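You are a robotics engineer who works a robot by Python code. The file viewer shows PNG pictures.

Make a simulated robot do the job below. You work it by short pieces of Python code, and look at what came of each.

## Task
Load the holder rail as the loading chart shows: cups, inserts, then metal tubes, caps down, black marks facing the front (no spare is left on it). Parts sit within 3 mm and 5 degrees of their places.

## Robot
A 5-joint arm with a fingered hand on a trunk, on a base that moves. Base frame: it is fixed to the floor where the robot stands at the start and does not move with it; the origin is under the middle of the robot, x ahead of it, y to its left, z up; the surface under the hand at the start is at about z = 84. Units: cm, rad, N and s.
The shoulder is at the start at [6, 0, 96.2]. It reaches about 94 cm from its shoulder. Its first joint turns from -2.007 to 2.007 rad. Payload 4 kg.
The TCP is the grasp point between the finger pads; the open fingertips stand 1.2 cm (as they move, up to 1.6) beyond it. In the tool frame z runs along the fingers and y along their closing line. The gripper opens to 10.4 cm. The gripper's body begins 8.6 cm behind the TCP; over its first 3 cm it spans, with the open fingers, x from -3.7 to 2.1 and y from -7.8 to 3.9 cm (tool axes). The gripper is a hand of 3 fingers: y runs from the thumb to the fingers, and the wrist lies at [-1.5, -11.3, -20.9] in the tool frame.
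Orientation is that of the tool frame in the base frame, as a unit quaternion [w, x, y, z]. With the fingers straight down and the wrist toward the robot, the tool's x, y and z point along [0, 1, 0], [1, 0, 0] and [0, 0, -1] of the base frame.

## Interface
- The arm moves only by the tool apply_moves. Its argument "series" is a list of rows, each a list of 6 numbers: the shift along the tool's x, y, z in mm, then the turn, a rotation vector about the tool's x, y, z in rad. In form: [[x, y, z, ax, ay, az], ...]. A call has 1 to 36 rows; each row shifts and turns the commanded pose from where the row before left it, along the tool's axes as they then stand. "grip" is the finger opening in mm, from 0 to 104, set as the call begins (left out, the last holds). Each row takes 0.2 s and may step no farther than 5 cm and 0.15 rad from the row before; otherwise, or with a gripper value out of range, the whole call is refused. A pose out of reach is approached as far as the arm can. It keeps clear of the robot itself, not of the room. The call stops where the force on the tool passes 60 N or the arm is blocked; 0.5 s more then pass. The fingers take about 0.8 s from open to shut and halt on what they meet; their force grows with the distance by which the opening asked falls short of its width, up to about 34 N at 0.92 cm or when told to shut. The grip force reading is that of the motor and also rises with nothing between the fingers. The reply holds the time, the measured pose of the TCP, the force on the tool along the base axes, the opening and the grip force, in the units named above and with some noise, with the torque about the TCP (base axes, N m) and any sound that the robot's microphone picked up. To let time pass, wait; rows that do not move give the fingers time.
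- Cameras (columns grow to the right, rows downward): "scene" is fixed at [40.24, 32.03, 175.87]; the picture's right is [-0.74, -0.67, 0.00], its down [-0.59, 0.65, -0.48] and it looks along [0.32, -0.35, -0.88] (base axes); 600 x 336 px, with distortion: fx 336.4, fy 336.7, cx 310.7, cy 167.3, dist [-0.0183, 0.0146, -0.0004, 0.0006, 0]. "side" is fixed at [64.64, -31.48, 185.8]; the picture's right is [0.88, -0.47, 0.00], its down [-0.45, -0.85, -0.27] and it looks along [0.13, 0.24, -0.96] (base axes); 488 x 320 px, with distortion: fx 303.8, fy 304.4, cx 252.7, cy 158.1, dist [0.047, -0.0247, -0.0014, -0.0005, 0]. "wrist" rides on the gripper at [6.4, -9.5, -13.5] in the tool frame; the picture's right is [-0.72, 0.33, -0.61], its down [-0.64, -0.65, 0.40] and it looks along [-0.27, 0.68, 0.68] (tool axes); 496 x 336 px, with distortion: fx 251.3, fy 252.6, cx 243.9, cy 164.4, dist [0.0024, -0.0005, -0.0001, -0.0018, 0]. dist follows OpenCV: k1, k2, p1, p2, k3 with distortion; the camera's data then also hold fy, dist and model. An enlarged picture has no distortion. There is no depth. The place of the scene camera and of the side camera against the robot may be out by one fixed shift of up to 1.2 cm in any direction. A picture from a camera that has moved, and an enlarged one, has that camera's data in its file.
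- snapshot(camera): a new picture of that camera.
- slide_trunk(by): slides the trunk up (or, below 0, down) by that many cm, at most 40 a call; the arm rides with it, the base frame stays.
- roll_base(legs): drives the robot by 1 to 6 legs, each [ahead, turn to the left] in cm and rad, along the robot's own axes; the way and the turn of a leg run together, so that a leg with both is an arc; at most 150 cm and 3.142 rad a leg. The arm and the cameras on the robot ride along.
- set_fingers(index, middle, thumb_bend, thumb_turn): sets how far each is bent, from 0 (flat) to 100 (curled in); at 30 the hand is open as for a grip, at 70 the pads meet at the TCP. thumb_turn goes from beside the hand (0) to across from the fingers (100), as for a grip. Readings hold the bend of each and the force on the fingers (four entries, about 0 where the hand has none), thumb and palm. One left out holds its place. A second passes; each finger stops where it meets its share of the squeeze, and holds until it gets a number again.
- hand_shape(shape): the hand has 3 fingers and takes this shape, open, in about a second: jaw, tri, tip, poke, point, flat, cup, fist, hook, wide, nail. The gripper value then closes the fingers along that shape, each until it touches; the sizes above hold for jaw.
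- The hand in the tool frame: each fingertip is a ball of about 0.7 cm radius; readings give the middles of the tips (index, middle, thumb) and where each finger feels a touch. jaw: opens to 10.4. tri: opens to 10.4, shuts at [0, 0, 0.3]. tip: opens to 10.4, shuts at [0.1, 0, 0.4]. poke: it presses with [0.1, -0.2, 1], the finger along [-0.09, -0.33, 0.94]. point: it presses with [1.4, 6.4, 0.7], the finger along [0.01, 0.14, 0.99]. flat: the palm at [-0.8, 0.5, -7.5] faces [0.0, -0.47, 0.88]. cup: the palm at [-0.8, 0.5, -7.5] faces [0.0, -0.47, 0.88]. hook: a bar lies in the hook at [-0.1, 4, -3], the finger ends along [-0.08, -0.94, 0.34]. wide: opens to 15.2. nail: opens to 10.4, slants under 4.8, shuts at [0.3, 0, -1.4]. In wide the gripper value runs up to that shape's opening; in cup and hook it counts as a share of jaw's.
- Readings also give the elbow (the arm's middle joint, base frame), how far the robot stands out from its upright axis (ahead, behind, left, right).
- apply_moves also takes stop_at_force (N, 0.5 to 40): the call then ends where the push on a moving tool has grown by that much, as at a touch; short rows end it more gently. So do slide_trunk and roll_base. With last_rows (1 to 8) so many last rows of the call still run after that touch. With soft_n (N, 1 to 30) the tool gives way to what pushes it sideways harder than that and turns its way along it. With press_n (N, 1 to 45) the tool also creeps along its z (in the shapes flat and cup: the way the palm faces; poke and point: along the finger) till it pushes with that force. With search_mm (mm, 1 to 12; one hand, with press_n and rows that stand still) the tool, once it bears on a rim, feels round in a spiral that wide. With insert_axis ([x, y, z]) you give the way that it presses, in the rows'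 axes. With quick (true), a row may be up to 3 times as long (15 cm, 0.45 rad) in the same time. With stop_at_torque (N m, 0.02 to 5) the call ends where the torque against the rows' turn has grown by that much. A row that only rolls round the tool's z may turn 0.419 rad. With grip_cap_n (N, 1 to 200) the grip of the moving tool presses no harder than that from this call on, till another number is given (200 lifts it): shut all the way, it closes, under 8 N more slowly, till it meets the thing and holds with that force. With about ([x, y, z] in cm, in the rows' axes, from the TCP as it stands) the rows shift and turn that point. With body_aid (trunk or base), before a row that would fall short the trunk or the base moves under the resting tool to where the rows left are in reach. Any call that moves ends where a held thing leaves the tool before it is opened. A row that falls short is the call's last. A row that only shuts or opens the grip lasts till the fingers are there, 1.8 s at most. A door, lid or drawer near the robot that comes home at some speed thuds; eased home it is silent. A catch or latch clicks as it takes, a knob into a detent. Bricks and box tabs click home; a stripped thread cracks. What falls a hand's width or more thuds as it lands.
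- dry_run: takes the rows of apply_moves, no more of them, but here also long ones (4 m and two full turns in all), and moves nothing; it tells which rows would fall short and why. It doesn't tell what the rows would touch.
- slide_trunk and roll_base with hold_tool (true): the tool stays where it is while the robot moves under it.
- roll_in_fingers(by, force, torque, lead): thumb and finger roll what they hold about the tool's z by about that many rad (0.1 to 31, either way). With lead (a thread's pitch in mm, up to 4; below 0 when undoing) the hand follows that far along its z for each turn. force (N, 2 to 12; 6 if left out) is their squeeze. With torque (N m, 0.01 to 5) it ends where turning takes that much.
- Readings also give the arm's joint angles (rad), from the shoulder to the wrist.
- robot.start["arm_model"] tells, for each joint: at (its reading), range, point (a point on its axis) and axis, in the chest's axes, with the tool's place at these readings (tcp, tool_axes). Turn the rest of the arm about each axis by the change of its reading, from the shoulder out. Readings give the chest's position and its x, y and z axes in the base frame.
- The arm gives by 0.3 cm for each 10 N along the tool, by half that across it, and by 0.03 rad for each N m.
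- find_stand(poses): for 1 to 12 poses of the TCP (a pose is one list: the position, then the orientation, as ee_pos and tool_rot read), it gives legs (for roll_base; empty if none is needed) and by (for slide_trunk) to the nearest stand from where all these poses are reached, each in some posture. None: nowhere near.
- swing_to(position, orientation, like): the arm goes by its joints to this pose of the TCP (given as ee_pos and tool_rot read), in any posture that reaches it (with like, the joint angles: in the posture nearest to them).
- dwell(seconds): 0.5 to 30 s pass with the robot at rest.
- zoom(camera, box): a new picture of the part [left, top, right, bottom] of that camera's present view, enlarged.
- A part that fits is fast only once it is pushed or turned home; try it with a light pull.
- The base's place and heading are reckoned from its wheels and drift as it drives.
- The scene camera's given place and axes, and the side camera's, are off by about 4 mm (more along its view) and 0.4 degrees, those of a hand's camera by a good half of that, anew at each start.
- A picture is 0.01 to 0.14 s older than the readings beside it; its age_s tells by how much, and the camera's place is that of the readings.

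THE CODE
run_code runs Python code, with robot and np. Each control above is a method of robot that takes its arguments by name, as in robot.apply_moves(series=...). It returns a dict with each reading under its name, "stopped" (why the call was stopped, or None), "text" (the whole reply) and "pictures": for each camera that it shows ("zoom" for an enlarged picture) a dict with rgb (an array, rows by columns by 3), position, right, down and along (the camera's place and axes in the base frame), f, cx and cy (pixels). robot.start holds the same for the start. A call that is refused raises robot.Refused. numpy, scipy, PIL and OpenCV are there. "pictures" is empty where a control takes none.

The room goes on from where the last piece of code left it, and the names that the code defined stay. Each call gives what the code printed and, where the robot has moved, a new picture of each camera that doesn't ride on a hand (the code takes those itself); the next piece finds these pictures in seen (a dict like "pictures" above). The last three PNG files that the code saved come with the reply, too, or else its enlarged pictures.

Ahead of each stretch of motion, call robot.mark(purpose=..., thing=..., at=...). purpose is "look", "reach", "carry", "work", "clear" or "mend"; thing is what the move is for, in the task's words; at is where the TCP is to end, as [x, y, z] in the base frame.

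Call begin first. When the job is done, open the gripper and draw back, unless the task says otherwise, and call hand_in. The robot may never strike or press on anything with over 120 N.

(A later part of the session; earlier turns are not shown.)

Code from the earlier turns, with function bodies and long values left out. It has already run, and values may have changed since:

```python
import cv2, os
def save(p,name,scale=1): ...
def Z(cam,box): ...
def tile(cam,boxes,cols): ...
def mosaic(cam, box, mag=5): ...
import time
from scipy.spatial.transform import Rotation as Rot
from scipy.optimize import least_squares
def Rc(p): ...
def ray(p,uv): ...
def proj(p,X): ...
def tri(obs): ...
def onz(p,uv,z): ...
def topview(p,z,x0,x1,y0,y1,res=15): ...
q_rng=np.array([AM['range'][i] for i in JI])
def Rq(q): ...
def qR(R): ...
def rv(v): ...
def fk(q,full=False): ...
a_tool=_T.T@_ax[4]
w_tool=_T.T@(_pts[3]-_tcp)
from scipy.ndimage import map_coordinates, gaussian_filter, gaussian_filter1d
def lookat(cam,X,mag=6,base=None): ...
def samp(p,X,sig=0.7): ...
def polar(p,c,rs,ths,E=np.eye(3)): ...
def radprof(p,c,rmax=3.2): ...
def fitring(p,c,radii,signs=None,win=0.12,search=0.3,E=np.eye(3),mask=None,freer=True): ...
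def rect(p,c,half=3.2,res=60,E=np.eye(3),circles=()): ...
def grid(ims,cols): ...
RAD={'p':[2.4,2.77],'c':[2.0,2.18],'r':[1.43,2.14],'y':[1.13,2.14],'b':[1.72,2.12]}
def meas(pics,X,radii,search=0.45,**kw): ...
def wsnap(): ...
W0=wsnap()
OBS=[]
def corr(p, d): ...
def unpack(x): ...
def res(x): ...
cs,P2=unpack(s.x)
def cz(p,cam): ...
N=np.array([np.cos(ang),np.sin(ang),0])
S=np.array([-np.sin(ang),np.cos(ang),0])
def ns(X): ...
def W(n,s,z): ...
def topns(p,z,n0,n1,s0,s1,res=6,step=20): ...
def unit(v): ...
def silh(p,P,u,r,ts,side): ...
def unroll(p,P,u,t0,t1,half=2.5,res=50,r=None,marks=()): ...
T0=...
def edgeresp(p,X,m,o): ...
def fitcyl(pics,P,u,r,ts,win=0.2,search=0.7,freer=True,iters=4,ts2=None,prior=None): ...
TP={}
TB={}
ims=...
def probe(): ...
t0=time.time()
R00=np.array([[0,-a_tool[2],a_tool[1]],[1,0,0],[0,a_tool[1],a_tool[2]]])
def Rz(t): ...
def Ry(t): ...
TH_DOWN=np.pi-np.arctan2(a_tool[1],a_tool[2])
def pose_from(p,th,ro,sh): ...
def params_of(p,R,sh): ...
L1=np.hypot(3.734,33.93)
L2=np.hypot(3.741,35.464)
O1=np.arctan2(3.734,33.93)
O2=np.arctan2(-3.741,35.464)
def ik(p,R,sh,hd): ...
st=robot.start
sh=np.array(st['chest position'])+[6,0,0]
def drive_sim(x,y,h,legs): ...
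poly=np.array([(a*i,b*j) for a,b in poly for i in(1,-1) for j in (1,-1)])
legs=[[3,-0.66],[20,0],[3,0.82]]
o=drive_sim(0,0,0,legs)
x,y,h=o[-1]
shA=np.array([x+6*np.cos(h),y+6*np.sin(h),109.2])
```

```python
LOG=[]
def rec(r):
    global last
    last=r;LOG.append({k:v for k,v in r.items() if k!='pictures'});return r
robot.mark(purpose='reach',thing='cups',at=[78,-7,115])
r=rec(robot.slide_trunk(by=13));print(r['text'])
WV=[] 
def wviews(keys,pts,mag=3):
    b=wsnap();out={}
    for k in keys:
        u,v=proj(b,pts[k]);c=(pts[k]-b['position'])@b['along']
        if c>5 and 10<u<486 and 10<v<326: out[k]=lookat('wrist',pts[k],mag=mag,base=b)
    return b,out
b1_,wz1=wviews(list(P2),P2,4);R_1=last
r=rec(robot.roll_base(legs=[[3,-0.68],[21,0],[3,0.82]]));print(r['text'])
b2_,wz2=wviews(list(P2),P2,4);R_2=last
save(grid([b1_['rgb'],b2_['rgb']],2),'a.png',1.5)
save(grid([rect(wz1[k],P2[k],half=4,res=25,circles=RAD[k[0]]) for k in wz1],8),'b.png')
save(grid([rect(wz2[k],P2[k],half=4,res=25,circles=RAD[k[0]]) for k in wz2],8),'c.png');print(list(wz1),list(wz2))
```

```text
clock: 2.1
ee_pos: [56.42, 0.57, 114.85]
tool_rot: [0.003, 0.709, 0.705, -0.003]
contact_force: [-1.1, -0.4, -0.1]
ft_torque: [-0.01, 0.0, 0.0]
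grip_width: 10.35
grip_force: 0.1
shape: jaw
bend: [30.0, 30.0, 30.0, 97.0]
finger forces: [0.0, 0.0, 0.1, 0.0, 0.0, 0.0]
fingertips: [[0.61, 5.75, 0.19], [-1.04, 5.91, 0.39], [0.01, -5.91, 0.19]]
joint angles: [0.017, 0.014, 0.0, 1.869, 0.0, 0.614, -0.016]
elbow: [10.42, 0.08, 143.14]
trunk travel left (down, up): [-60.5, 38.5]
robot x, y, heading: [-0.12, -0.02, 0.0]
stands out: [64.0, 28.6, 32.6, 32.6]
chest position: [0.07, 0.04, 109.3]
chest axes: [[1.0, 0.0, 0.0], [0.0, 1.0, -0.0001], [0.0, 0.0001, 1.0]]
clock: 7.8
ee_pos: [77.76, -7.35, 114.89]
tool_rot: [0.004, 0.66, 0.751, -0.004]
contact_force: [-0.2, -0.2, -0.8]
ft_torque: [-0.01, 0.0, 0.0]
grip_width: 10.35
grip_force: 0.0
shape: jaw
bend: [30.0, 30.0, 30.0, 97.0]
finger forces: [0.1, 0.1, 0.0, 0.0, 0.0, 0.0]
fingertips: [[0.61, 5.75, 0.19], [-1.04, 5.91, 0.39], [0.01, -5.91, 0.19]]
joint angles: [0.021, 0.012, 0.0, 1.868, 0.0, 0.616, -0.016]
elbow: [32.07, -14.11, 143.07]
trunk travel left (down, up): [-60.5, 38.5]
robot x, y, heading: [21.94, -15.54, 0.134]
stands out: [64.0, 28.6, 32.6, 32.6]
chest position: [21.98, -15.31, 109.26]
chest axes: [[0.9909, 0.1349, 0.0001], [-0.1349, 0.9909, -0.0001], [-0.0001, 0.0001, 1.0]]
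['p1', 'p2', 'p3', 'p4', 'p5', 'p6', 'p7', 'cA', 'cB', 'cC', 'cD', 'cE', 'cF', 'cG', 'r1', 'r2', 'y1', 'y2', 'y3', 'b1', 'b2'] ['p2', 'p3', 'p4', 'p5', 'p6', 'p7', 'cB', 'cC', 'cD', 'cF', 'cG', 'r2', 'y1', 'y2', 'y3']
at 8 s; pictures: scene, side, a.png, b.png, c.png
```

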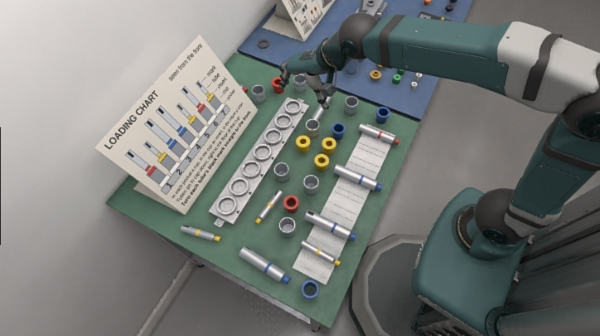

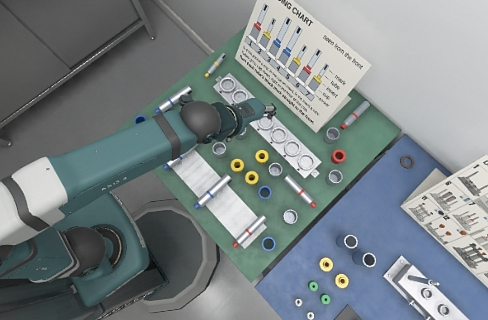

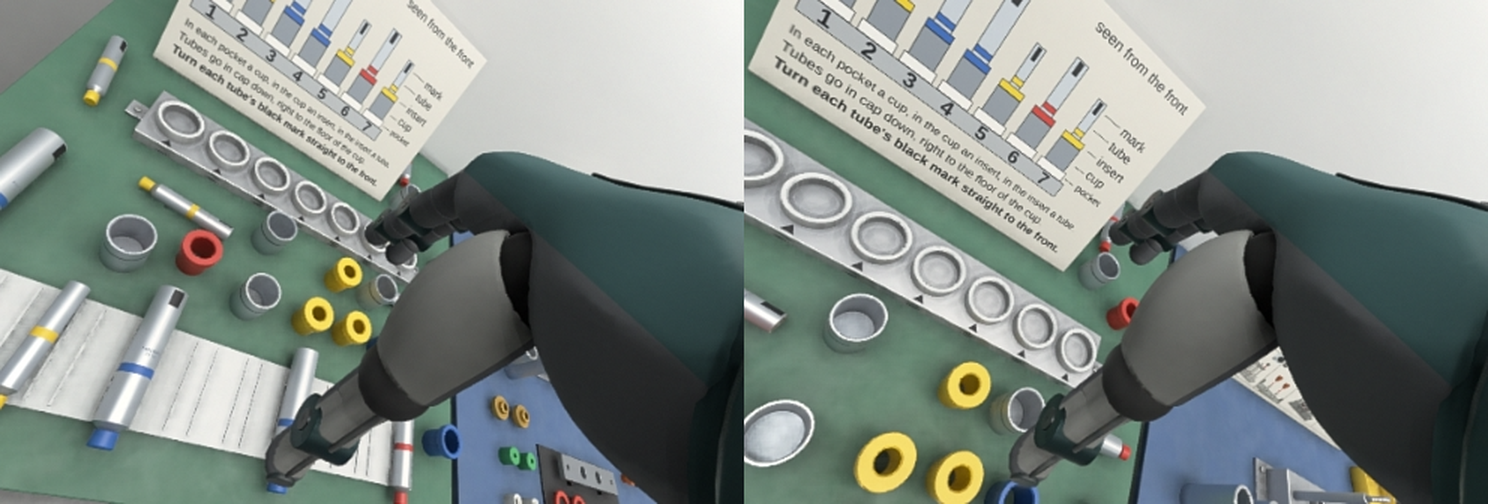

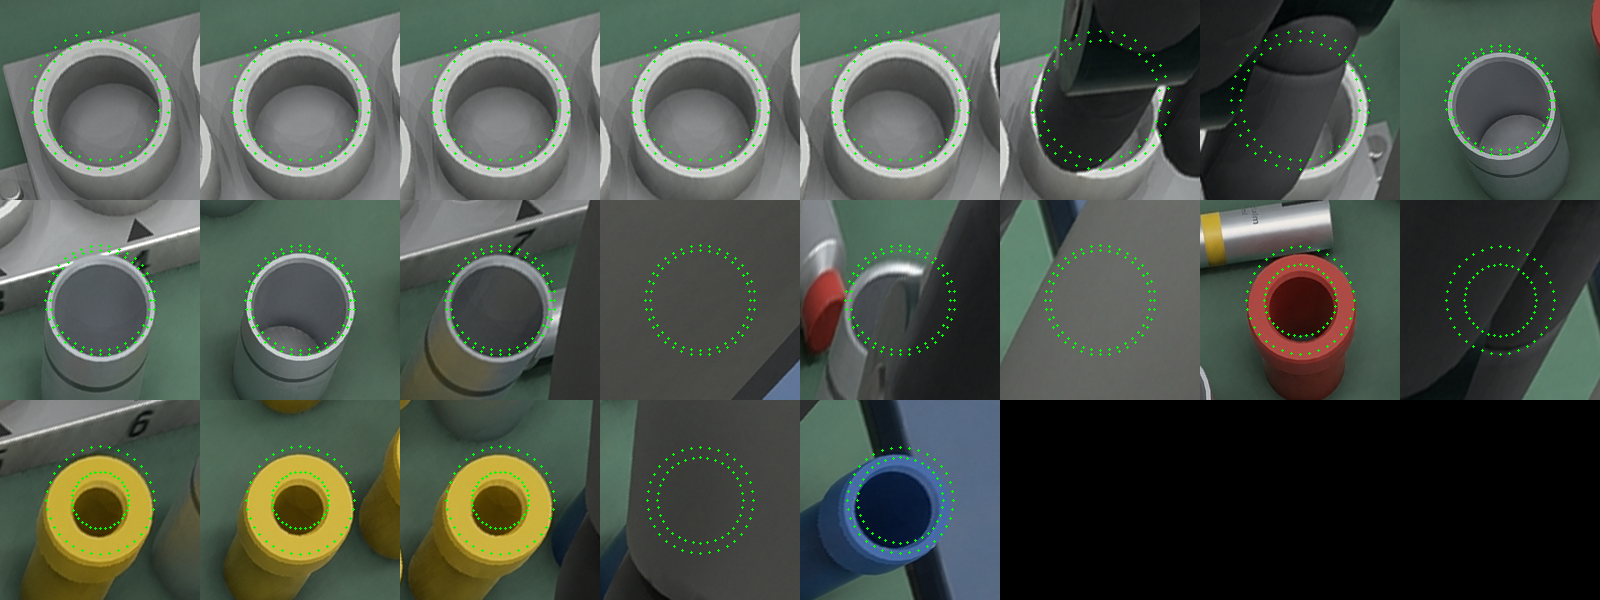

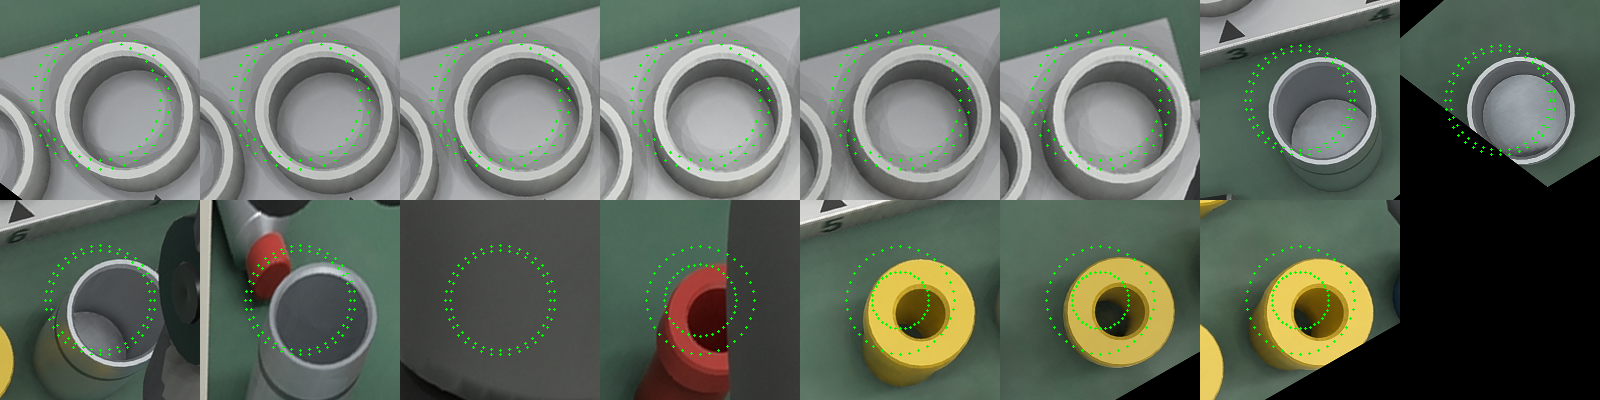

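```python
RAD={'p':[2.41,2.765],'c':[1.98,2.16],'r':[1.455,2.13],'y':[1.15,2.13],'b':[1.70,2.12]}
def fitview(wz,pts,off=(0,0,0),search=0.5,minq=0.6,verbose=True):
    out=[]
    for k,p in wz.items():
        try: c,r,q=fitring(p,pts[k]+np.array(off),RAD[k[0]],signs=[1,-1],search=search)
        except Exception as e: continue
        ok=q>minq and np.abs(r-RAD[k[0]]).max()<0.08
        if verbose: print(k,(c-pts[k])[:2],r,round(q,2),ok)
        if ok: out.append((k,p,proj(p,c)))
    return out
V0=[(k,p,uv) for cam,p,k,uv in OBS if cam=='wrist']
V1=fitview(wz1,P2,(-0.3,0,0),verbose=False);V2=fitview(wz2,P2,(-0.5,-0.85,0))
def pnp(V,pts):
    def f(d):
        return np.concatenate([(proj(corr(p,d),pts[k])-uv)/p['f']*np.linalg.norm(pts[k]-p['position']) for k,p,uv in V])
    s=least_squares(f,np.zeros(6),loss='soft_l1',f_scale=0.02); return s.x,np.abs(s.fun).mean()
for V in (V0,V1,V2): 
    d,e=pnp(V,P2);print(len(V),d[:3],np.round(d[3:],4).tolist(),round(e,4))
```

```text
p2 [-0.396 -0.949] [2.399 2.745] 0.98 True
p3 [-0.428 -0.932] [2.398 2.745] 0.98 True
p4 [-0.461 -0.907] [2.399 2.746] 0.98 True
p5 [-0.489 -0.888] [2.398 2.746] 0.93 True
p6 [-0.525 -0.868] [2.396 2.748] 0.91 True
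p7 [-0.568 -0.857] [2.397 2.749] 0.86 True
cB [-0.418 -0.874] [1.971 2.149] 1.0 True
cC [-0.395 -0.817] [1.972 2.15 ] 0.84 True
cD [-0.503 -0.815] [1.97  2.148] 0.75 True
cF [-0.623 -0.901] [1.955 2.147] 0.8 True
r2 [-0.635 -0.867] [1.454 2.14 ] 0.42 False
y1 [-0.48  -0.834] [1.151 2.124] 0.83 True
y2 [-0.431 -0.81 ] [1.154 2.125] 0.95 True
y3 [-0.468 -0.781] [1.153 2.123] 0.82 True
11 [-0.028  0.003 -0.025] [-0.0007, -0.0021, -0.0005] 0.0021
14 [0.139 0.047 0.093] [-0.0008, -0.0011, 0.0004] 0.0036
13 [0.355 0.795 0.152] [0.0003, -0.0008, 0.0042] 0.0046
at 8 s; pictures: none, as the robot has not moved
```

```python
class Frame:
    def __init__(s,R,t): s.R=R;s.t=t      # odom = R@world + t
    def o(s,X): return s.R@np.asarray(X,float)+s.t
    def w(s,X): return s.R.T@(np.asarray(X,float)-s.t)
d,e=pnp(V2,P2);c=V2[0][1]['position'];Rw=Rz(-0.0042)
FR=Frame(Rw,c-Rw@(c+d[:3]-[0.05,0.02,0.05]))
def stand():
    # shoulder (odom) and heading, averaged over the readings at this stand
    L=[l for l in LOG if np.allclose(l['robot x, y, heading'],LOG[-1]['robot x, y, heading'],atol=0.15)]
    ch=np.mean([l['chest position'] for l in L],0); hd=np.mean([np.arctan2(l['chest axes'][0][1],l['chest axes'][0][0]) for l in L])
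    ch[2]=LOG[-1]['chest position'][2]
    return ch+6*np.array([np.cos(hd),np.sin(hd),0]),hd
def shw():
    sh,hd=stand(); return FR.w(sh),hd-np.arctan2(FR.R[1,0],FR.R[0,0])
def cmdpose():
    c,R=probe(); return c-R@np.mean(last['fingertips'],0),R
def blend(Wp,rad):
    # polyline in (x,y,z,th,ro) with rounded corners
    Wp=np.array(Wp,float); sc=np.array([1,1,1,30,30]); out=[Wp[0]]
    for i in range(1,len(Wp)-1):
        a,b,c=Wp[i-1:i+2]; la=np.linalg.norm((b-a)*sc); lc=np.linalg.norm((c-b)*sc)
        r=rad[i-1] if isinstance(rad,(list,tuple)) else rad
        ra=min(r,la*(0.5 if i>1 else 0.9)); rc=min(r,lc*(0.5 if i<len(Wp)-2 else 0.9))
        p0=b+(a-b)*ra/max(la,1e-9); p2=b+(c-b)*rc/max(lc,1e-9)
        out+=list(np.linspace(out[-1],p0,30)[1:])
        out+=[(1-t)**2*p0+2*t*(1-t)*b+t*t*p2 for t in np.linspace(0,1,20)[1:]]
    out+=list(np.linspace(out[-1],Wp[-1],40)[1:]); return np.array(out)
def timing(Ps,Rs,v,w,acc,vend=None):
    ds=np.linalg.norm(np.diff(Ps,axis=0),axis=1); da=np.array([Rot.from_matrix(Rs[i].T@Rs[i+1]).magnitude() for i in range(len(Rs)-1)])
    ds=np.maximum(np.maximum(ds,da*v/w),1e-7); s=np.r_[0,np.cumsum(ds)]
    g=np.linspace(0,s[-1],400); vv=np.minimum(v,np.minimum(np.sqrt(2*acc*g+1),np.sqrt(2*acc*0.6*(s[-1]-g)+1)))
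    t=np.r_[0,np.cumsum(np.diff(g)/((vv[1:]+vv[:-1])/2))]; n=max(1,int(np.ceil(t[-1]/0.2)))
    return np.interp(np.interp(np.linspace(0,t[-1],n+1),t,g),s,np.arange(len(s)))
def torows(p0,R0,poses):
    rows=[];p,R=p0,R0
    for q,Q in poses:
        rows.append([float(x) for x in np.r_[R.T@(q-p)*10,Rot.from_matrix(R.T@Q).as_rotvec()]]);p,R=q,Q
    return rows
def plan(wps,v=22,w=0.68,acc=45,rad=3,start=None):
    # wps: world (p,th,ro)
    p0,R0=start or cmdpose(); sh,hd=stand(); th,ro,_=params_of(p0,R0,sh)
    Wp=[np.r_[p0,th,ro]]+[np.r_[FR.o(p),t,r] for p,t,r in wps]
    C=blend(Wp,rad); Rs=[pose_from(c[:3],c[3],c[4],sh) for c in C]
    idx=timing(C[:,:3],Rs,v,w,acc)[1:]
    Cs=np.array([np.interp(idx,np.arange(len(C)),C[:,j]) for j in range(5)]).T
    poses=[(c[:3],pose_from(c[:3],c[3],c[4],sh)) for c in Cs]
    for q,Q in poses:
        j,D=ik(q,Q,sh,hd)
        if j is None or (j<q_rng[:,0]).any() or (j>q_rng[:,1]).any(): print('WARN reach',q,j,D)
    return torows(p0,R0,poses),poses
def brief(r):
    print('t',r['clock'],'world',FR.w(r['ee_pos']),'F',r['contact_force'],'T',r['ft_torque'],'w',r['grip_width'],'gf',r['grip_force'],'ff',r['finger forces'],'stop',r['stopped'],'chestz',r['chest position'][2])
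    known=('clock','ee_pos','tool_rot','contact_force','ft_torque','grip_width','grip_force','shape','bend','finger forces','fingertips','joint angles','elbow','trunk travel','robot x','stands out','chest ')
    for l in r['text'].split('\n'):
        if not l.startswith(known): print('   >',l)
def run(rows,**kw):
    for i in range(0,len(rows),36):
        r=rec(robot.apply_moves(series=rows[i:i+36],**kw)); brief(r); kw.pop('grip',None)
        if r['stopped']: break
    return r
def go(wps,v=22,w=0.68,acc=45,rad=3,start=None,**kw):
    global GOAL
    rows,poses=plan(wps,v,w,acc,rad,start); GOAL=poses[-1]
    return run(rows,**kw)
def mark(purpose,thing,at): robot.mark(purpose=purpose,thing=thing,at=[round(float(x),1) for x in FR.o(at)])
def downpose(p):
    return pose_from(np.asarray(p,float),TH_DOWN,0,shw()[0])
def over(X,z,off=(-0.18,-0.03)):
    # TCP place that puts tool point (off) over X
    p=np.array([X[0],X[1],z]);R=downpose(p);return p-R@np.array([off[0],off[1],0])
tgt=over(P2['cA'],P2['cA'][2]+3.0)
mark('reach','cup',over(P2['cA'],88.6))
r=go([(tgt+[0,0,4],TH_DOWN,0),(tgt,TH_DOWN,0)],rad=4,grip=66)
print(r['text']);print(GOAL);print(cmdpose());print(Rq(r['tool_rot']))
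b,wz=wviews(list(P2),P2,2);save(b,'a.png',2)
save(grid([lookat(c,tgt+[0,0,2],4)['rgb'] for c in ('scene','side')],2),'b.png',1.4)
```

```text
t 10.3 world [66.    14.357 92.162] F [-0.7, 0.3, -0.2] T [0.03, 0.01, 0.01] w 6.77 gf 0.0 ff [0.0, 0.0, 0.0, 0.0, 0.0, 0.0] stop None chestz 109.27
   > joints allow a turn about the tool's z of: [0.0, 0.0]
clock: 10.3
ee_pos: [65.76, 13.59, 92.06]
tool_rot: [0.0, 0.463, 0.886, 0.0]
contact_force: [-0.7, 0.3, -0.2]
ft_torque: [0.03, 0.01, 0.01]
grip_width: 6.77
grip_force: 0.0
shape: jaw
bend: [44.0, 45.0, 44.0, 99.0]
finger forces: [0.0, 0.0, 0.0, 0.0, 0.0, 0.0]
fingertips: [[0.63, 4.1, 0.54], [-1.11, 4.08, 0.39], [-0.09, -4.08, 0.23]]
joint angles: [-0.475, 0.291, 0.0, 2.271, 0.0, -0.066, 0.0]
elbow: [39.14, -6.93, 140.77]
joints allow a turn about the tool's z of: [0.0, 0.0]
trunk travel left (down, up): [-60.5, 38.5]
robot x, y, heading: [21.94, -15.54, 0.132]
stands out: [54.5, 28.6, 32.6, 32.6]
chest position: [21.99, -15.3, 109.27]
chest axes: [[0.991, 0.1338, 0.0], [-0.1338, 0.991, -0.0001], [0.0, 0.0001, 1.0]]
(array([65.864, 13.699, 92.154]), array([[-0.571,  0.821,  0.   ],
       [ 0.821,  0.571,  0.   ],
       [ 0.   ,  0.   , -1.   ]]))
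(array([65.78 , 13.677, 92.154]), array([[-0.57 ,  0.821, -0.   ],
       [ 0.821,  0.57 , -0.   ],
       [-0.   , -0.   , -1.   ]]))
[[-0.571  0.821  0.   ]
 [ 0.821  0.571  0.   ]
 [ 0.     0.    -1.   ]]
at 10 s; pictures: scene, side, a.png, b.png
```

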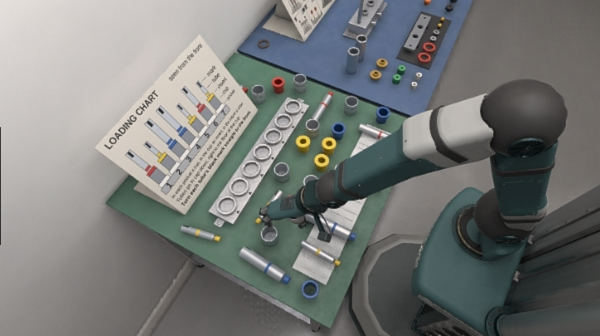

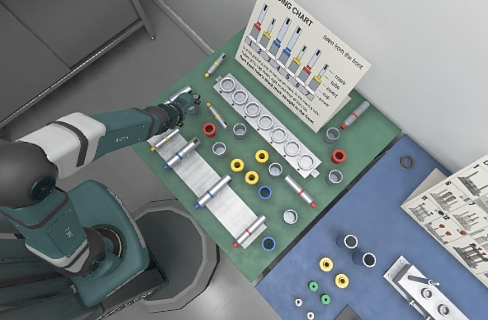

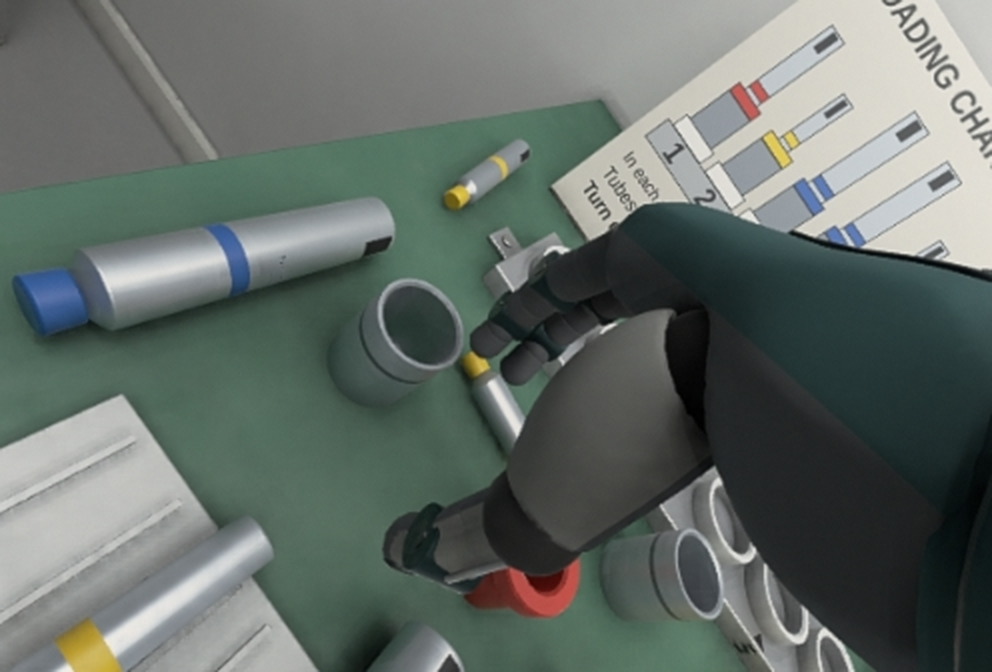

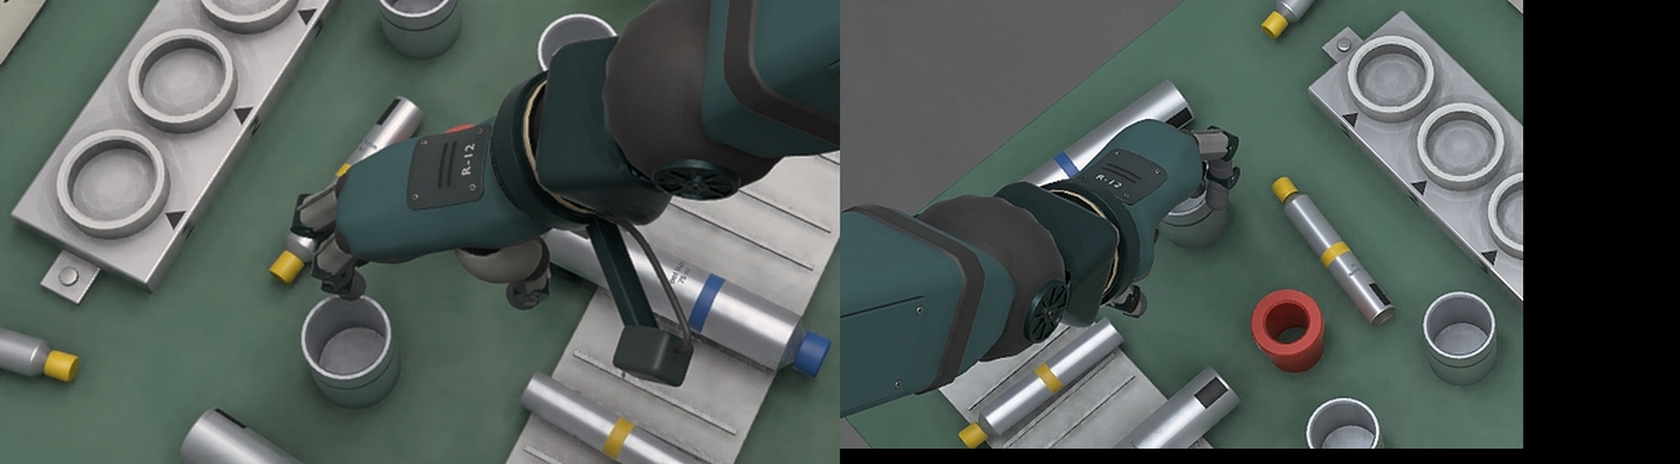

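```python
def tipsw(r=None):
    r=r or last; return np.array([FR.w(np.array(r['ee_pos'])+Rq(r['tool_rot'])@np.array(t)) for t in r['fingertips']])
def wpic(p):
    o=dict(p);o['position']=FR.w(p['position'])
    for a in ['right','down','along']: o[a]=FR.R.T@np.array(p[a])
    return o
def overlay(p,pts,rad=0.7,col=(255,0,255),scale=1.5):
    im=cv2.resize(p['rgb'],None,fx=scale,fy=scale,interpolation=cv2.INTER_CUBIC)
    for X in pts:
        u,v=(proj(p,X)+0.5)*scale-0.5; rr=rad*p['f']/((X-p['position'])@p['along'])*scale
        cv2.circle(im,(int(round(u)),int(round(v))),int(round(rr)),col,1)
    return im
OFFC=np.array([1.1,-0.2,0.75])
def fixedpics(X,mag=6): return [cz(lookat(c,np.asarray(X)-OFFC,mag),c) for c in ('scene','side')]
def wristpic(X,mag=2,base=None):
    return wpic(lookat('wrist',FR.o(X),mag,base or wsnap()))
tp=tipsw();print(tp,P2['cA'])
ps=fixedpics(tp.mean(0),5)+[wristpic(tp.mean(0),1.6)]
save(grid([overlay(p,list(tp)+[P2['cA']]) for p in ps],2),'a.png')
```

```text
[[68.995 17.228 91.622]
 [69.978 15.792 91.772]
 [62.712 11.939 91.932]] [66.183 14.301 89.256]
at 10 s; pictures: a.png
```

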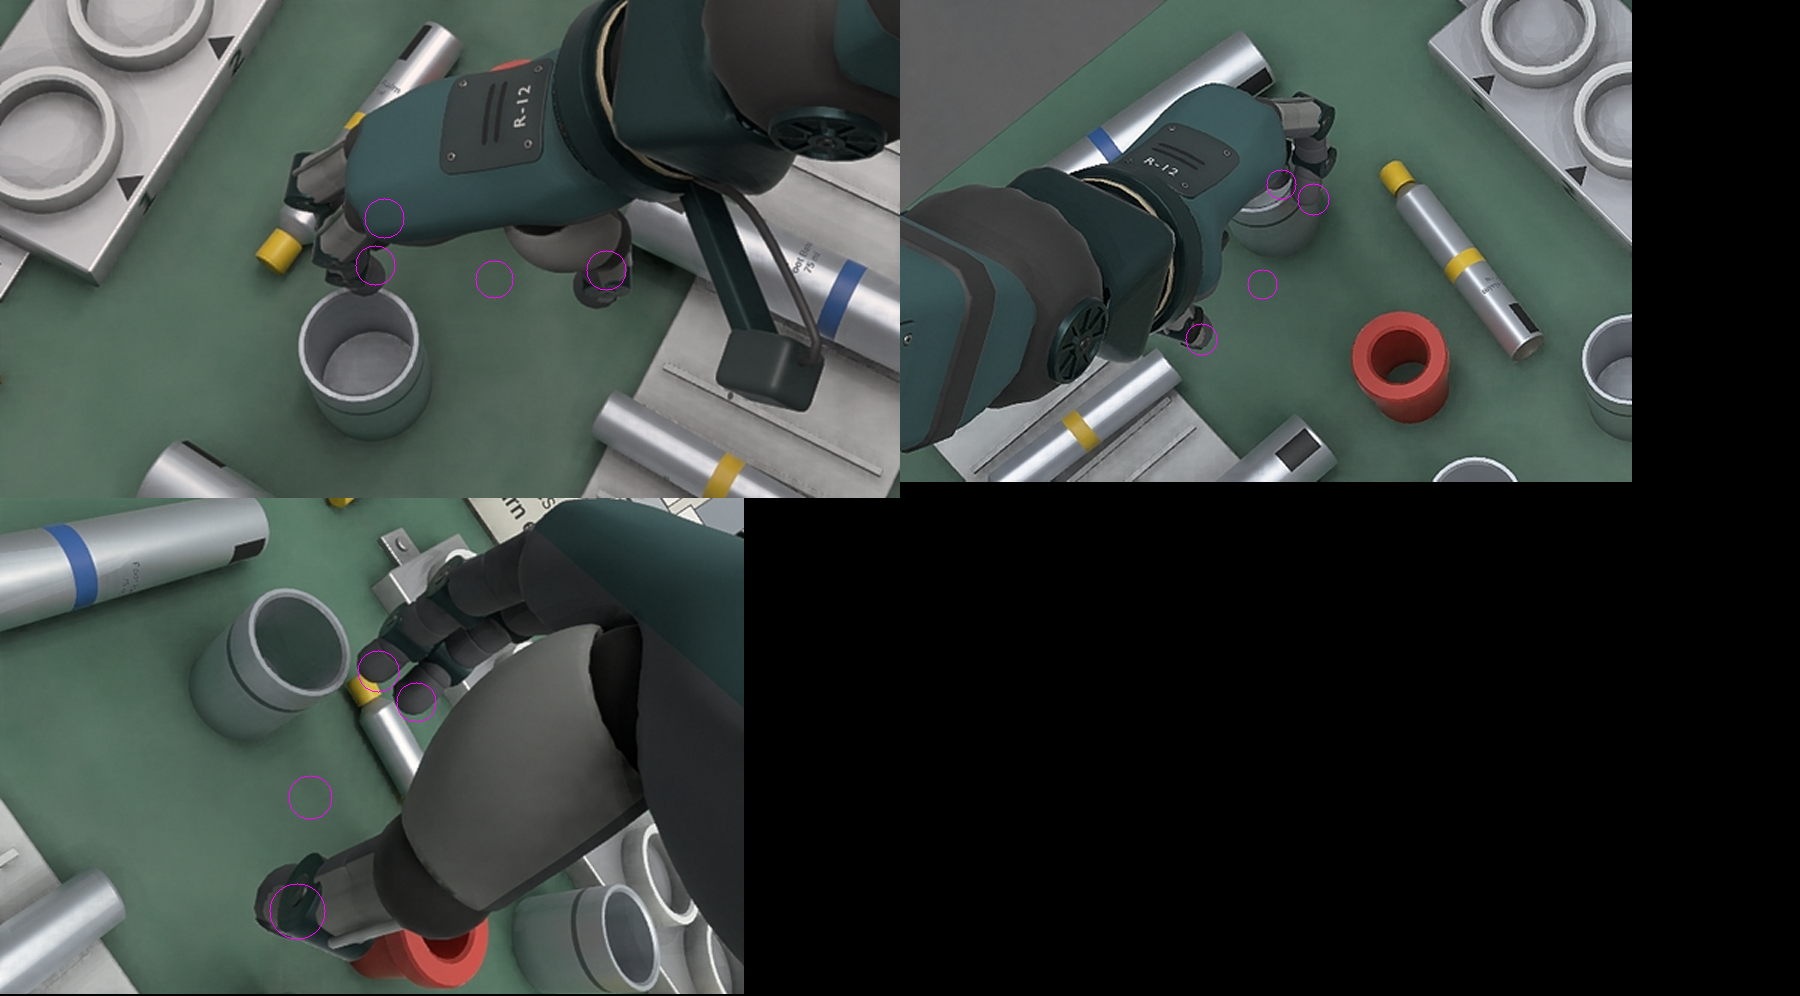

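```python
def remeasure(k,X,pics=None,search=0.5,z=None,verbose=True,minq=0.45):
    pics=pics or fixedpics(X); out=[]
    for p in pics:
        try: c,r,q=fitring(p,X,RAD[k[0]],signs=[1,-1],search=search)
        except Exception as e: continue
        ok=q>minq and np.abs(r-RAD[k[0]]).max()<0.07
        if verbose: print('  ',k,c,r,round(q,2),ok)
        if ok: out.append((c,q))
    return np.average([c for c,q in out],axis=0,weights=[q**2 for c,q in out]) if out else None
g=onz(ps[0],(359/1.5,344/1.5),89.256);print(g)
cA=remeasure('cA',g,[ps[0]]);remeasure('cA',g,[ps[2]]);print(cA-P2['cA'])
for k in P2:
    if k=='cA':continue
    x=remeasure(k,P2[k],verbose=False); print(k,None if x is None else (x-P2[k])[:2])
save(mosaic('scene',[150,60,410,320],4),'a.png')
```

```text
[68.072 19.302 89.256]
   cA [68.156 19.27  89.256] [1.977 2.158] 0.92 True
   cA [68.442 19.601 89.256] [1.971 2.161] 0.95 True
[1.973 4.969 0.   ]
p1 [ 0.007 -0.005]
p2 [-0.007 -0.001]
p3 [ 0.011 -0.008]
p4 [ 0.005 -0.001]
p5 [0.006 0.003]
p6 [ 0.008 -0.001]
p7 [-0.006 -0.01 ]
cB [ 0.006 -0.001]
cC [-0.009  0.001]
cD [ 0.006 -0.003]
cE [-0.001  0.004]
cF [ 0.003 -0.004]
cG [ 0.007 -0.003]
r1 [ 0.001 -0.024]
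r2 [ 0.    -0.004]
y1 [ 0.004 -0.003]
y2 [ 0.006 -0.004]
y3 [0.002 0.004]
b1 [-0.002 -0.005]
b2 [ 0.005 -0.003]
b3 [-0.002  0.003]
at 10 s; pictures: a.png
```

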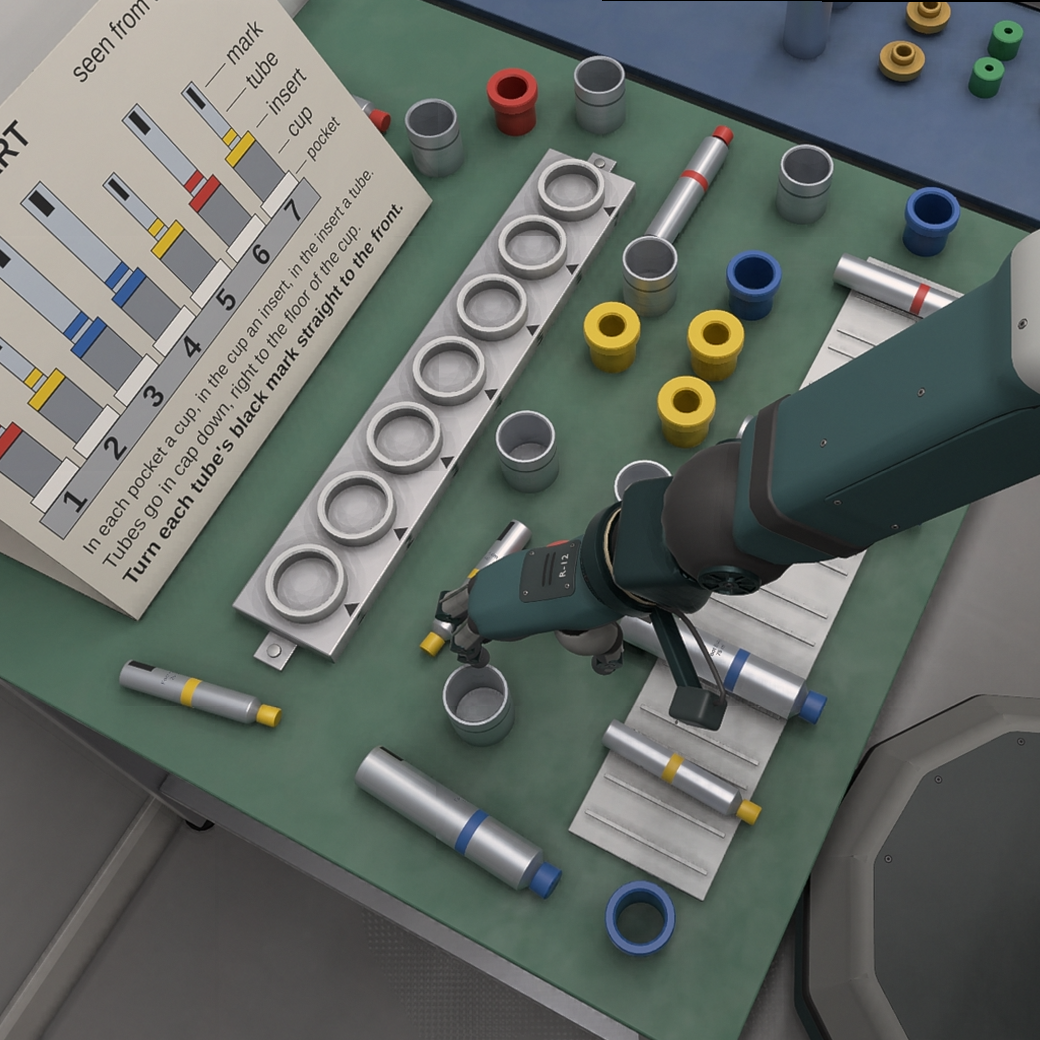

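```python
PW=dict(P2);PW['cA']=cA
def wviewsW(keys,mag=2.5):
    b=wsnap();bw=wpic(b);out={}
    for k in keys:
        u,v=proj(bw,PW[k]);c=(PW[k]-bw['position'])@bw['along']
        if c>5 and 10<u<486 and 10<v<326: out[k]=wpic(lookat('wrist',FR.o(PW[k]),mag=float(np.clip(c/7,1.5,6)),base=b))
    return bw,out
bw,wz=wviewsW(list(PW));V3=fitview(wz,PW,(0.2,0.2,0),search=0.7,minq=0.4)
d,e=pnp(V3,PW);print(d[:3],np.round(d[3:],4).tolist(),e)
print('cam in tool',Rq(last['tool_rot']).T@(FR.o(bw['position'])-last['ee_pos']))
save(grid([rect(wz[k],PW[k],half=4,res=25,circles=RAD[k[0]]) for k in wz],8),'a.png')
pc=[corr(wristpic(tp[0],4),d)]+fixedpics(tp.mean(0),6)
c0=bw['position'];tp2=(tp-c0)@rv(d[3:]).T+c0+d[:3];print(tp2-tp)
save(grid([overlay(p,list(tp2)) for p in pc],2),'b.png')
```

```text
p1 [ 0.018 -0.321] [2.441 2.777] 0.24 False
p2 [ 0.103 -0.272] [2.463 2.75 ] 0.11 False
p3 [ 0.354 -0.507] [2.456 2.785] 0.1 False
p4 [ 0.06  -0.329] [2.413 2.767] 0.54 True
p5 [ 0.062 -0.343] [2.411 2.763] 0.55 True
cA [0.294 0.322] [1.979 2.158] 0.99 True
cB [ 0.07  -0.326] [1.981 2.156] 0.84 True
cF [-0.511  1.152] [2.767 2.75 ] 0.06 False
r1 [ 0.06  -0.317] [1.45  2.125] 0.45 True
[ 0.412  0.321 -1.056] [-0.0207, -0.0111, 0.0012] 0.04869757018603021
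cam in tool [  6.531  -9.198 -13.58 ]
[[ 0.564  0.048 -0.952]
 [ 0.564  0.052 -0.912]
 [ 0.567  0.047 -0.912]]
at 10 s; pictures: a.png, b.png
```

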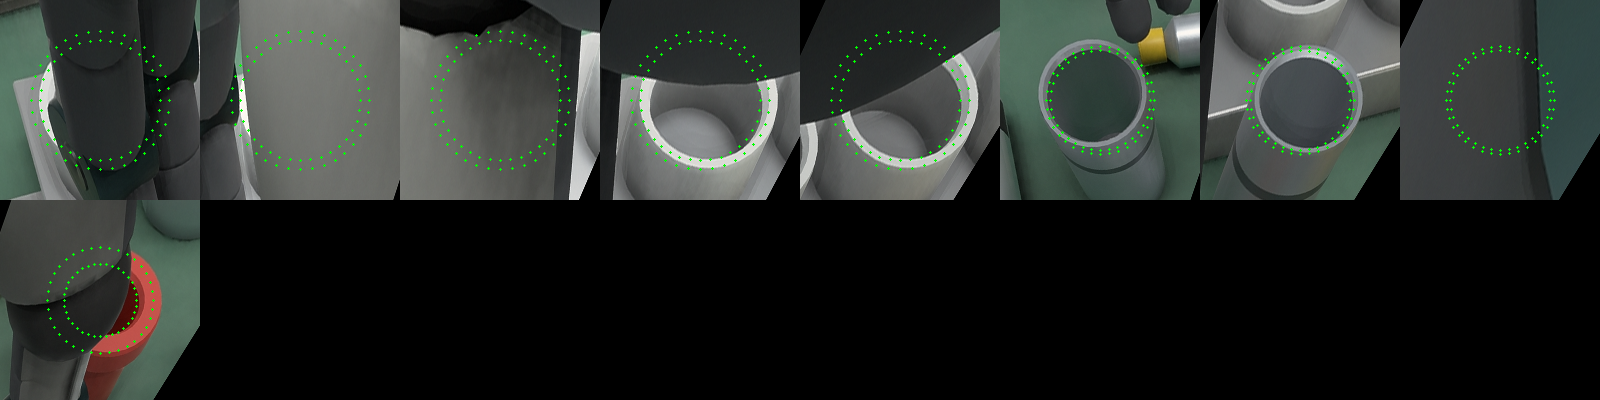

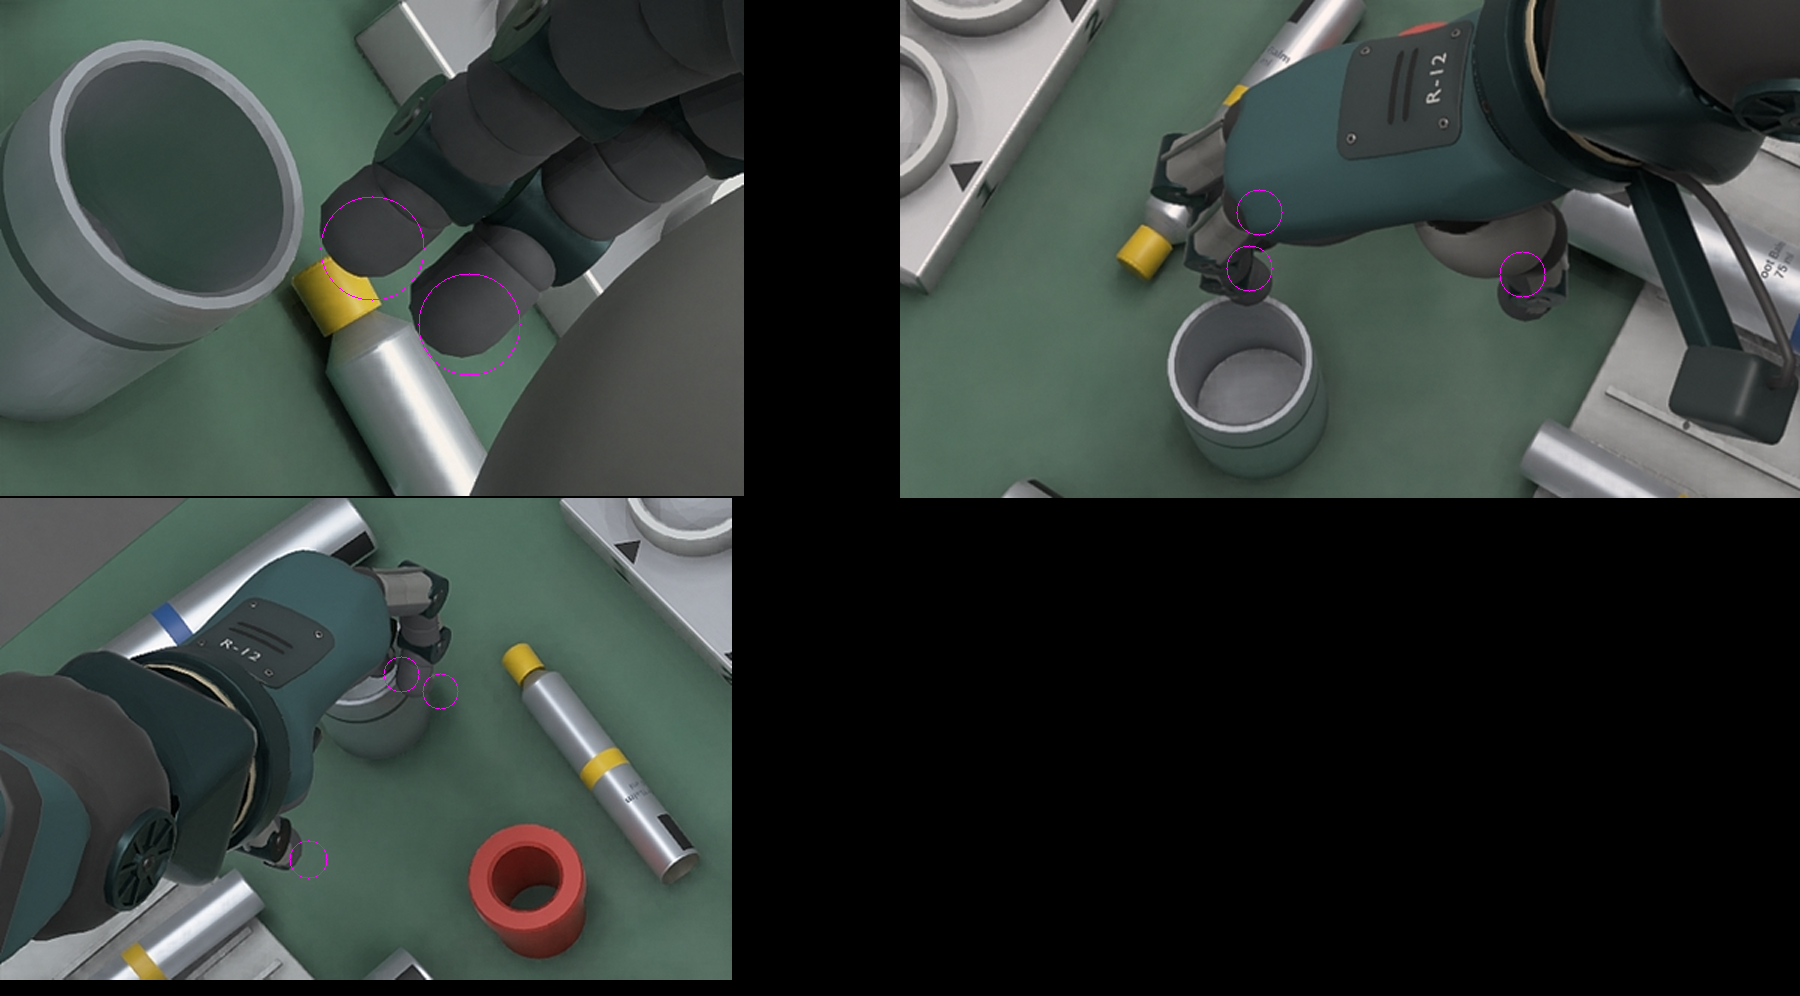

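```python
mark('mend','cup',FR.w(last['ee_pos']))
r=rec(robot.dwell(seconds=0.8));brief(r)
ps=fixedpics(cA,5)
bw,wz=wviewsW(list(PW));print(bw['position'],last['ee_pos'])
save(grid([overlay(p,[cA]) for p in ps+[bw]],2),'a.png')
```

```text
t 11.3 world [66.01  14.357 92.182] F [0.1, 0.5, -0.5] T [-0.02, 0.0, 0.0] w 6.77 gf 0.0 ff [0.1, 0.1, 0.0, 0.0, 0.0, 0.0] stop None chestz 109.26
   > mean force: [0.43, 0.13, -0.01]
[ 54.72   14.409 105.762] [65.77, 13.59, 92.08]
at 11 s; pictures: scene, side, a.png
```

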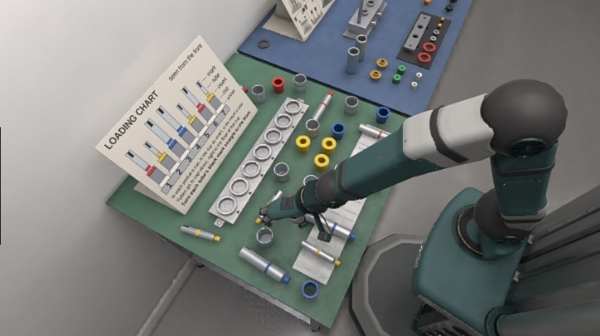

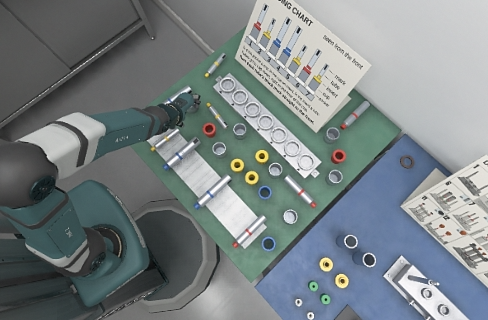

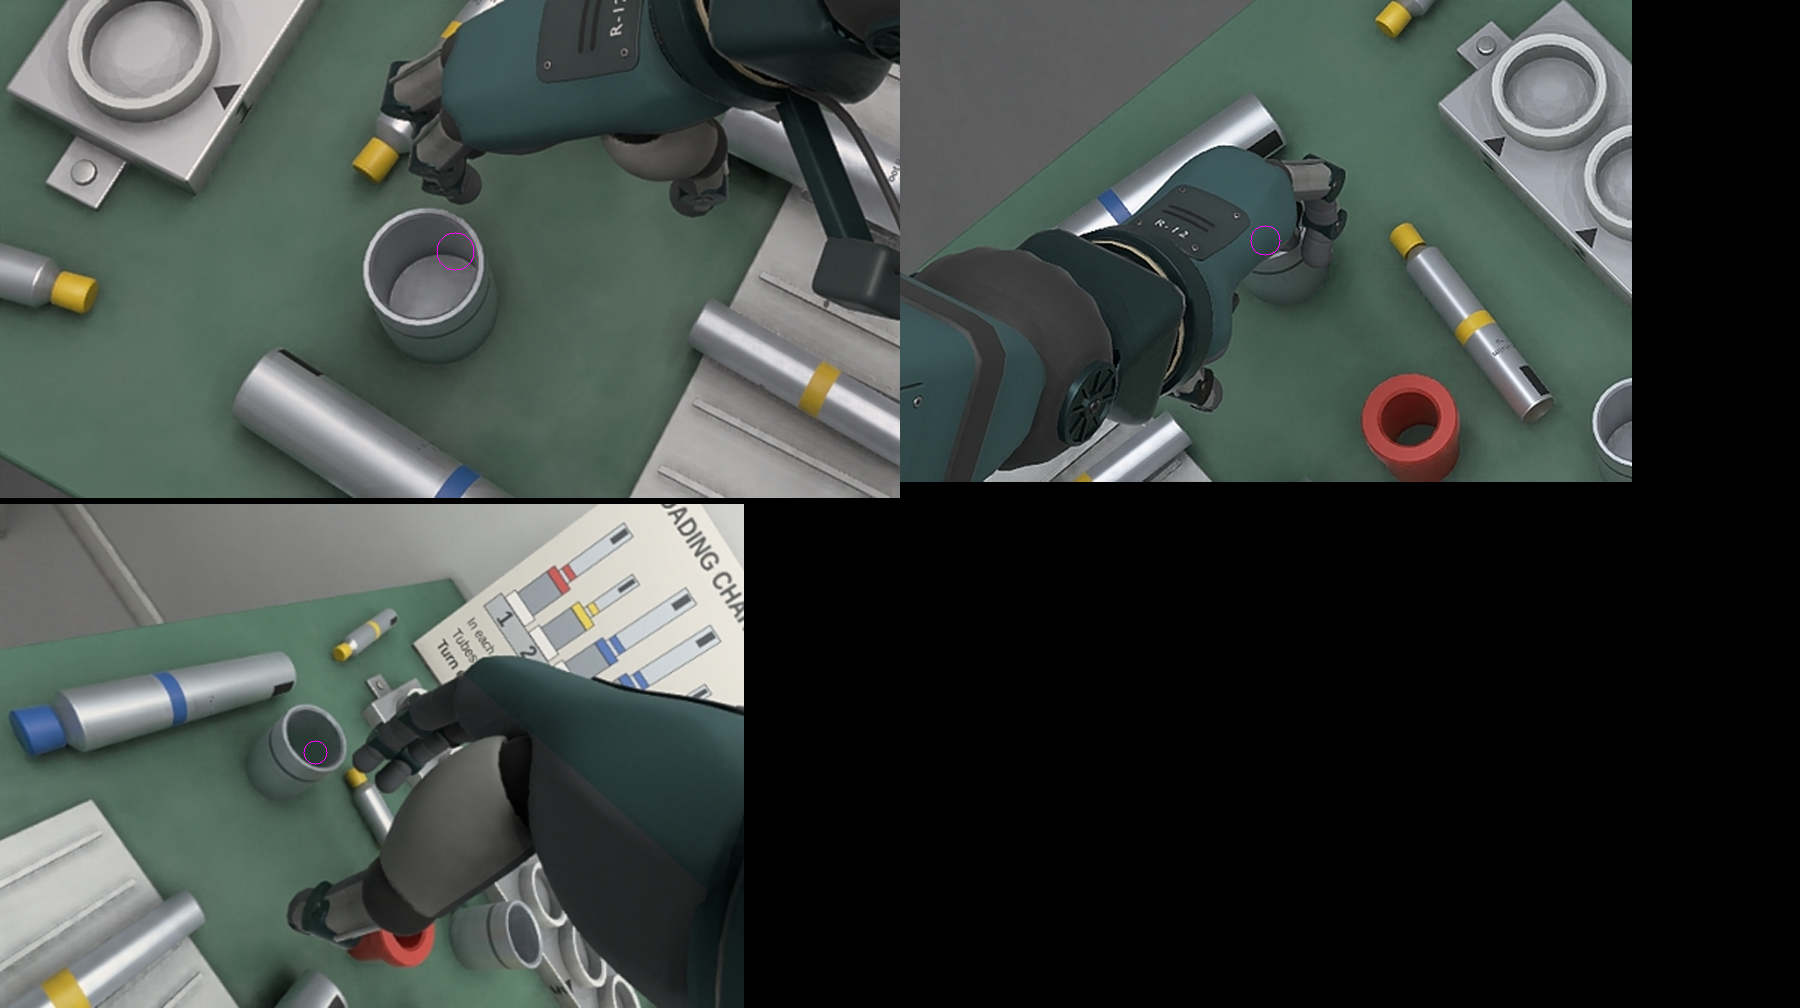

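```python
g=onz(ps[0],(424/1.5,267/1.5),89.256)
PW['cA']=remeasure('cA',g,[ps[0]])
bw,wz=wviewsW(['cA','cB','p4','p5','r1']);V3=fitview(wz,PW,(0.06,-0.3,0),search=0.3,minq=0.4)
d,e=pnp(V3,PW);print(d[:3],np.round(d[3:],4).tolist(),e)
pc,Rcmd=cmdpose()
print('cam in tool',Rq(last['tool_rot']).T@(FR.o(bw['position'])-last['ee_pos']), pc,GOAL[0])
for V,rr in ((V0,robot.start),(V1,R_1),(V2,R_2)):
    print(Rq(rr['tool_rot']).T@(V[0][1]['position']-rr['ee_pos']),(Rq(rr['tool_rot']).T@Rc(V[0][1]).T).T.round(4).tolist())
print((Rq(last['tool_rot']).T@FR.R@Rc(bw).T).T.round(4).tolist())
c0=bw['position'];tp=tipsw();tp2=(tp-c0)@rv(d[3:]).T+c0+d[:3];print(tp2-tp)
pcs=[corr(wristpic(tp[0],4),d),corr(wristpic(tp[2],3),d)]+fixedpics(tp.mean(0),6)
save(grid([overlay(p,list(tp2)) for p in pcs],2),'b.png')
```

```text
cA [68.6   20.414 89.256] [1.978 2.159] 1.0 True
cA [ 0.06  -0.272] [1.978 2.157] 0.97 True
cB [ 0.066 -0.331] [1.982 2.156] 0.84 True
p4 [ 0.052 -0.33 ] [2.414 2.766] 0.55 True
p5 [ 0.05  -0.342] [2.412 2.762] 0.56 True
r1 [ 0.055 -0.319] [1.45  2.127] 0.44 True
[-0.032  0.279 -0.085] [0.0003, -0.0017, 0.0007] 0.001324861649884953
cam in tool [  6.529  -9.212 -13.58 ] [65.78  13.677 92.154] [65.864 13.699 92.154]
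[  6.734  -9.349 -13.617] [[-0.7205, 0.326, -0.6121], [-0.6397, -0.6531, 0.4053], [-0.2676, 0.6836, 0.6791]]
[  6.632  -9.438 -13.567] [[-0.7192, 0.3257, -0.6137], [-0.6405, -0.6532, 0.4039], [-0.2693, 0.6835, 0.6784]]
[  6.725  -9.354 -13.52 ] [[-0.7195, 0.3253, -0.6136], [-0.6408, -0.6517, 0.4058], [-0.2679, 0.6852, 0.6773]]
[[-0.7199, 0.3266, -0.6124], [-0.6402, -0.6533, 0.4042], [-0.2681, 0.683, 0.6794]]
[[-0.01   0.293 -0.06 ]
 [-0.01   0.294 -0.059]
 [-0.007  0.289 -0.073]]
at 11 s; pictures: scene, side, b.png
```

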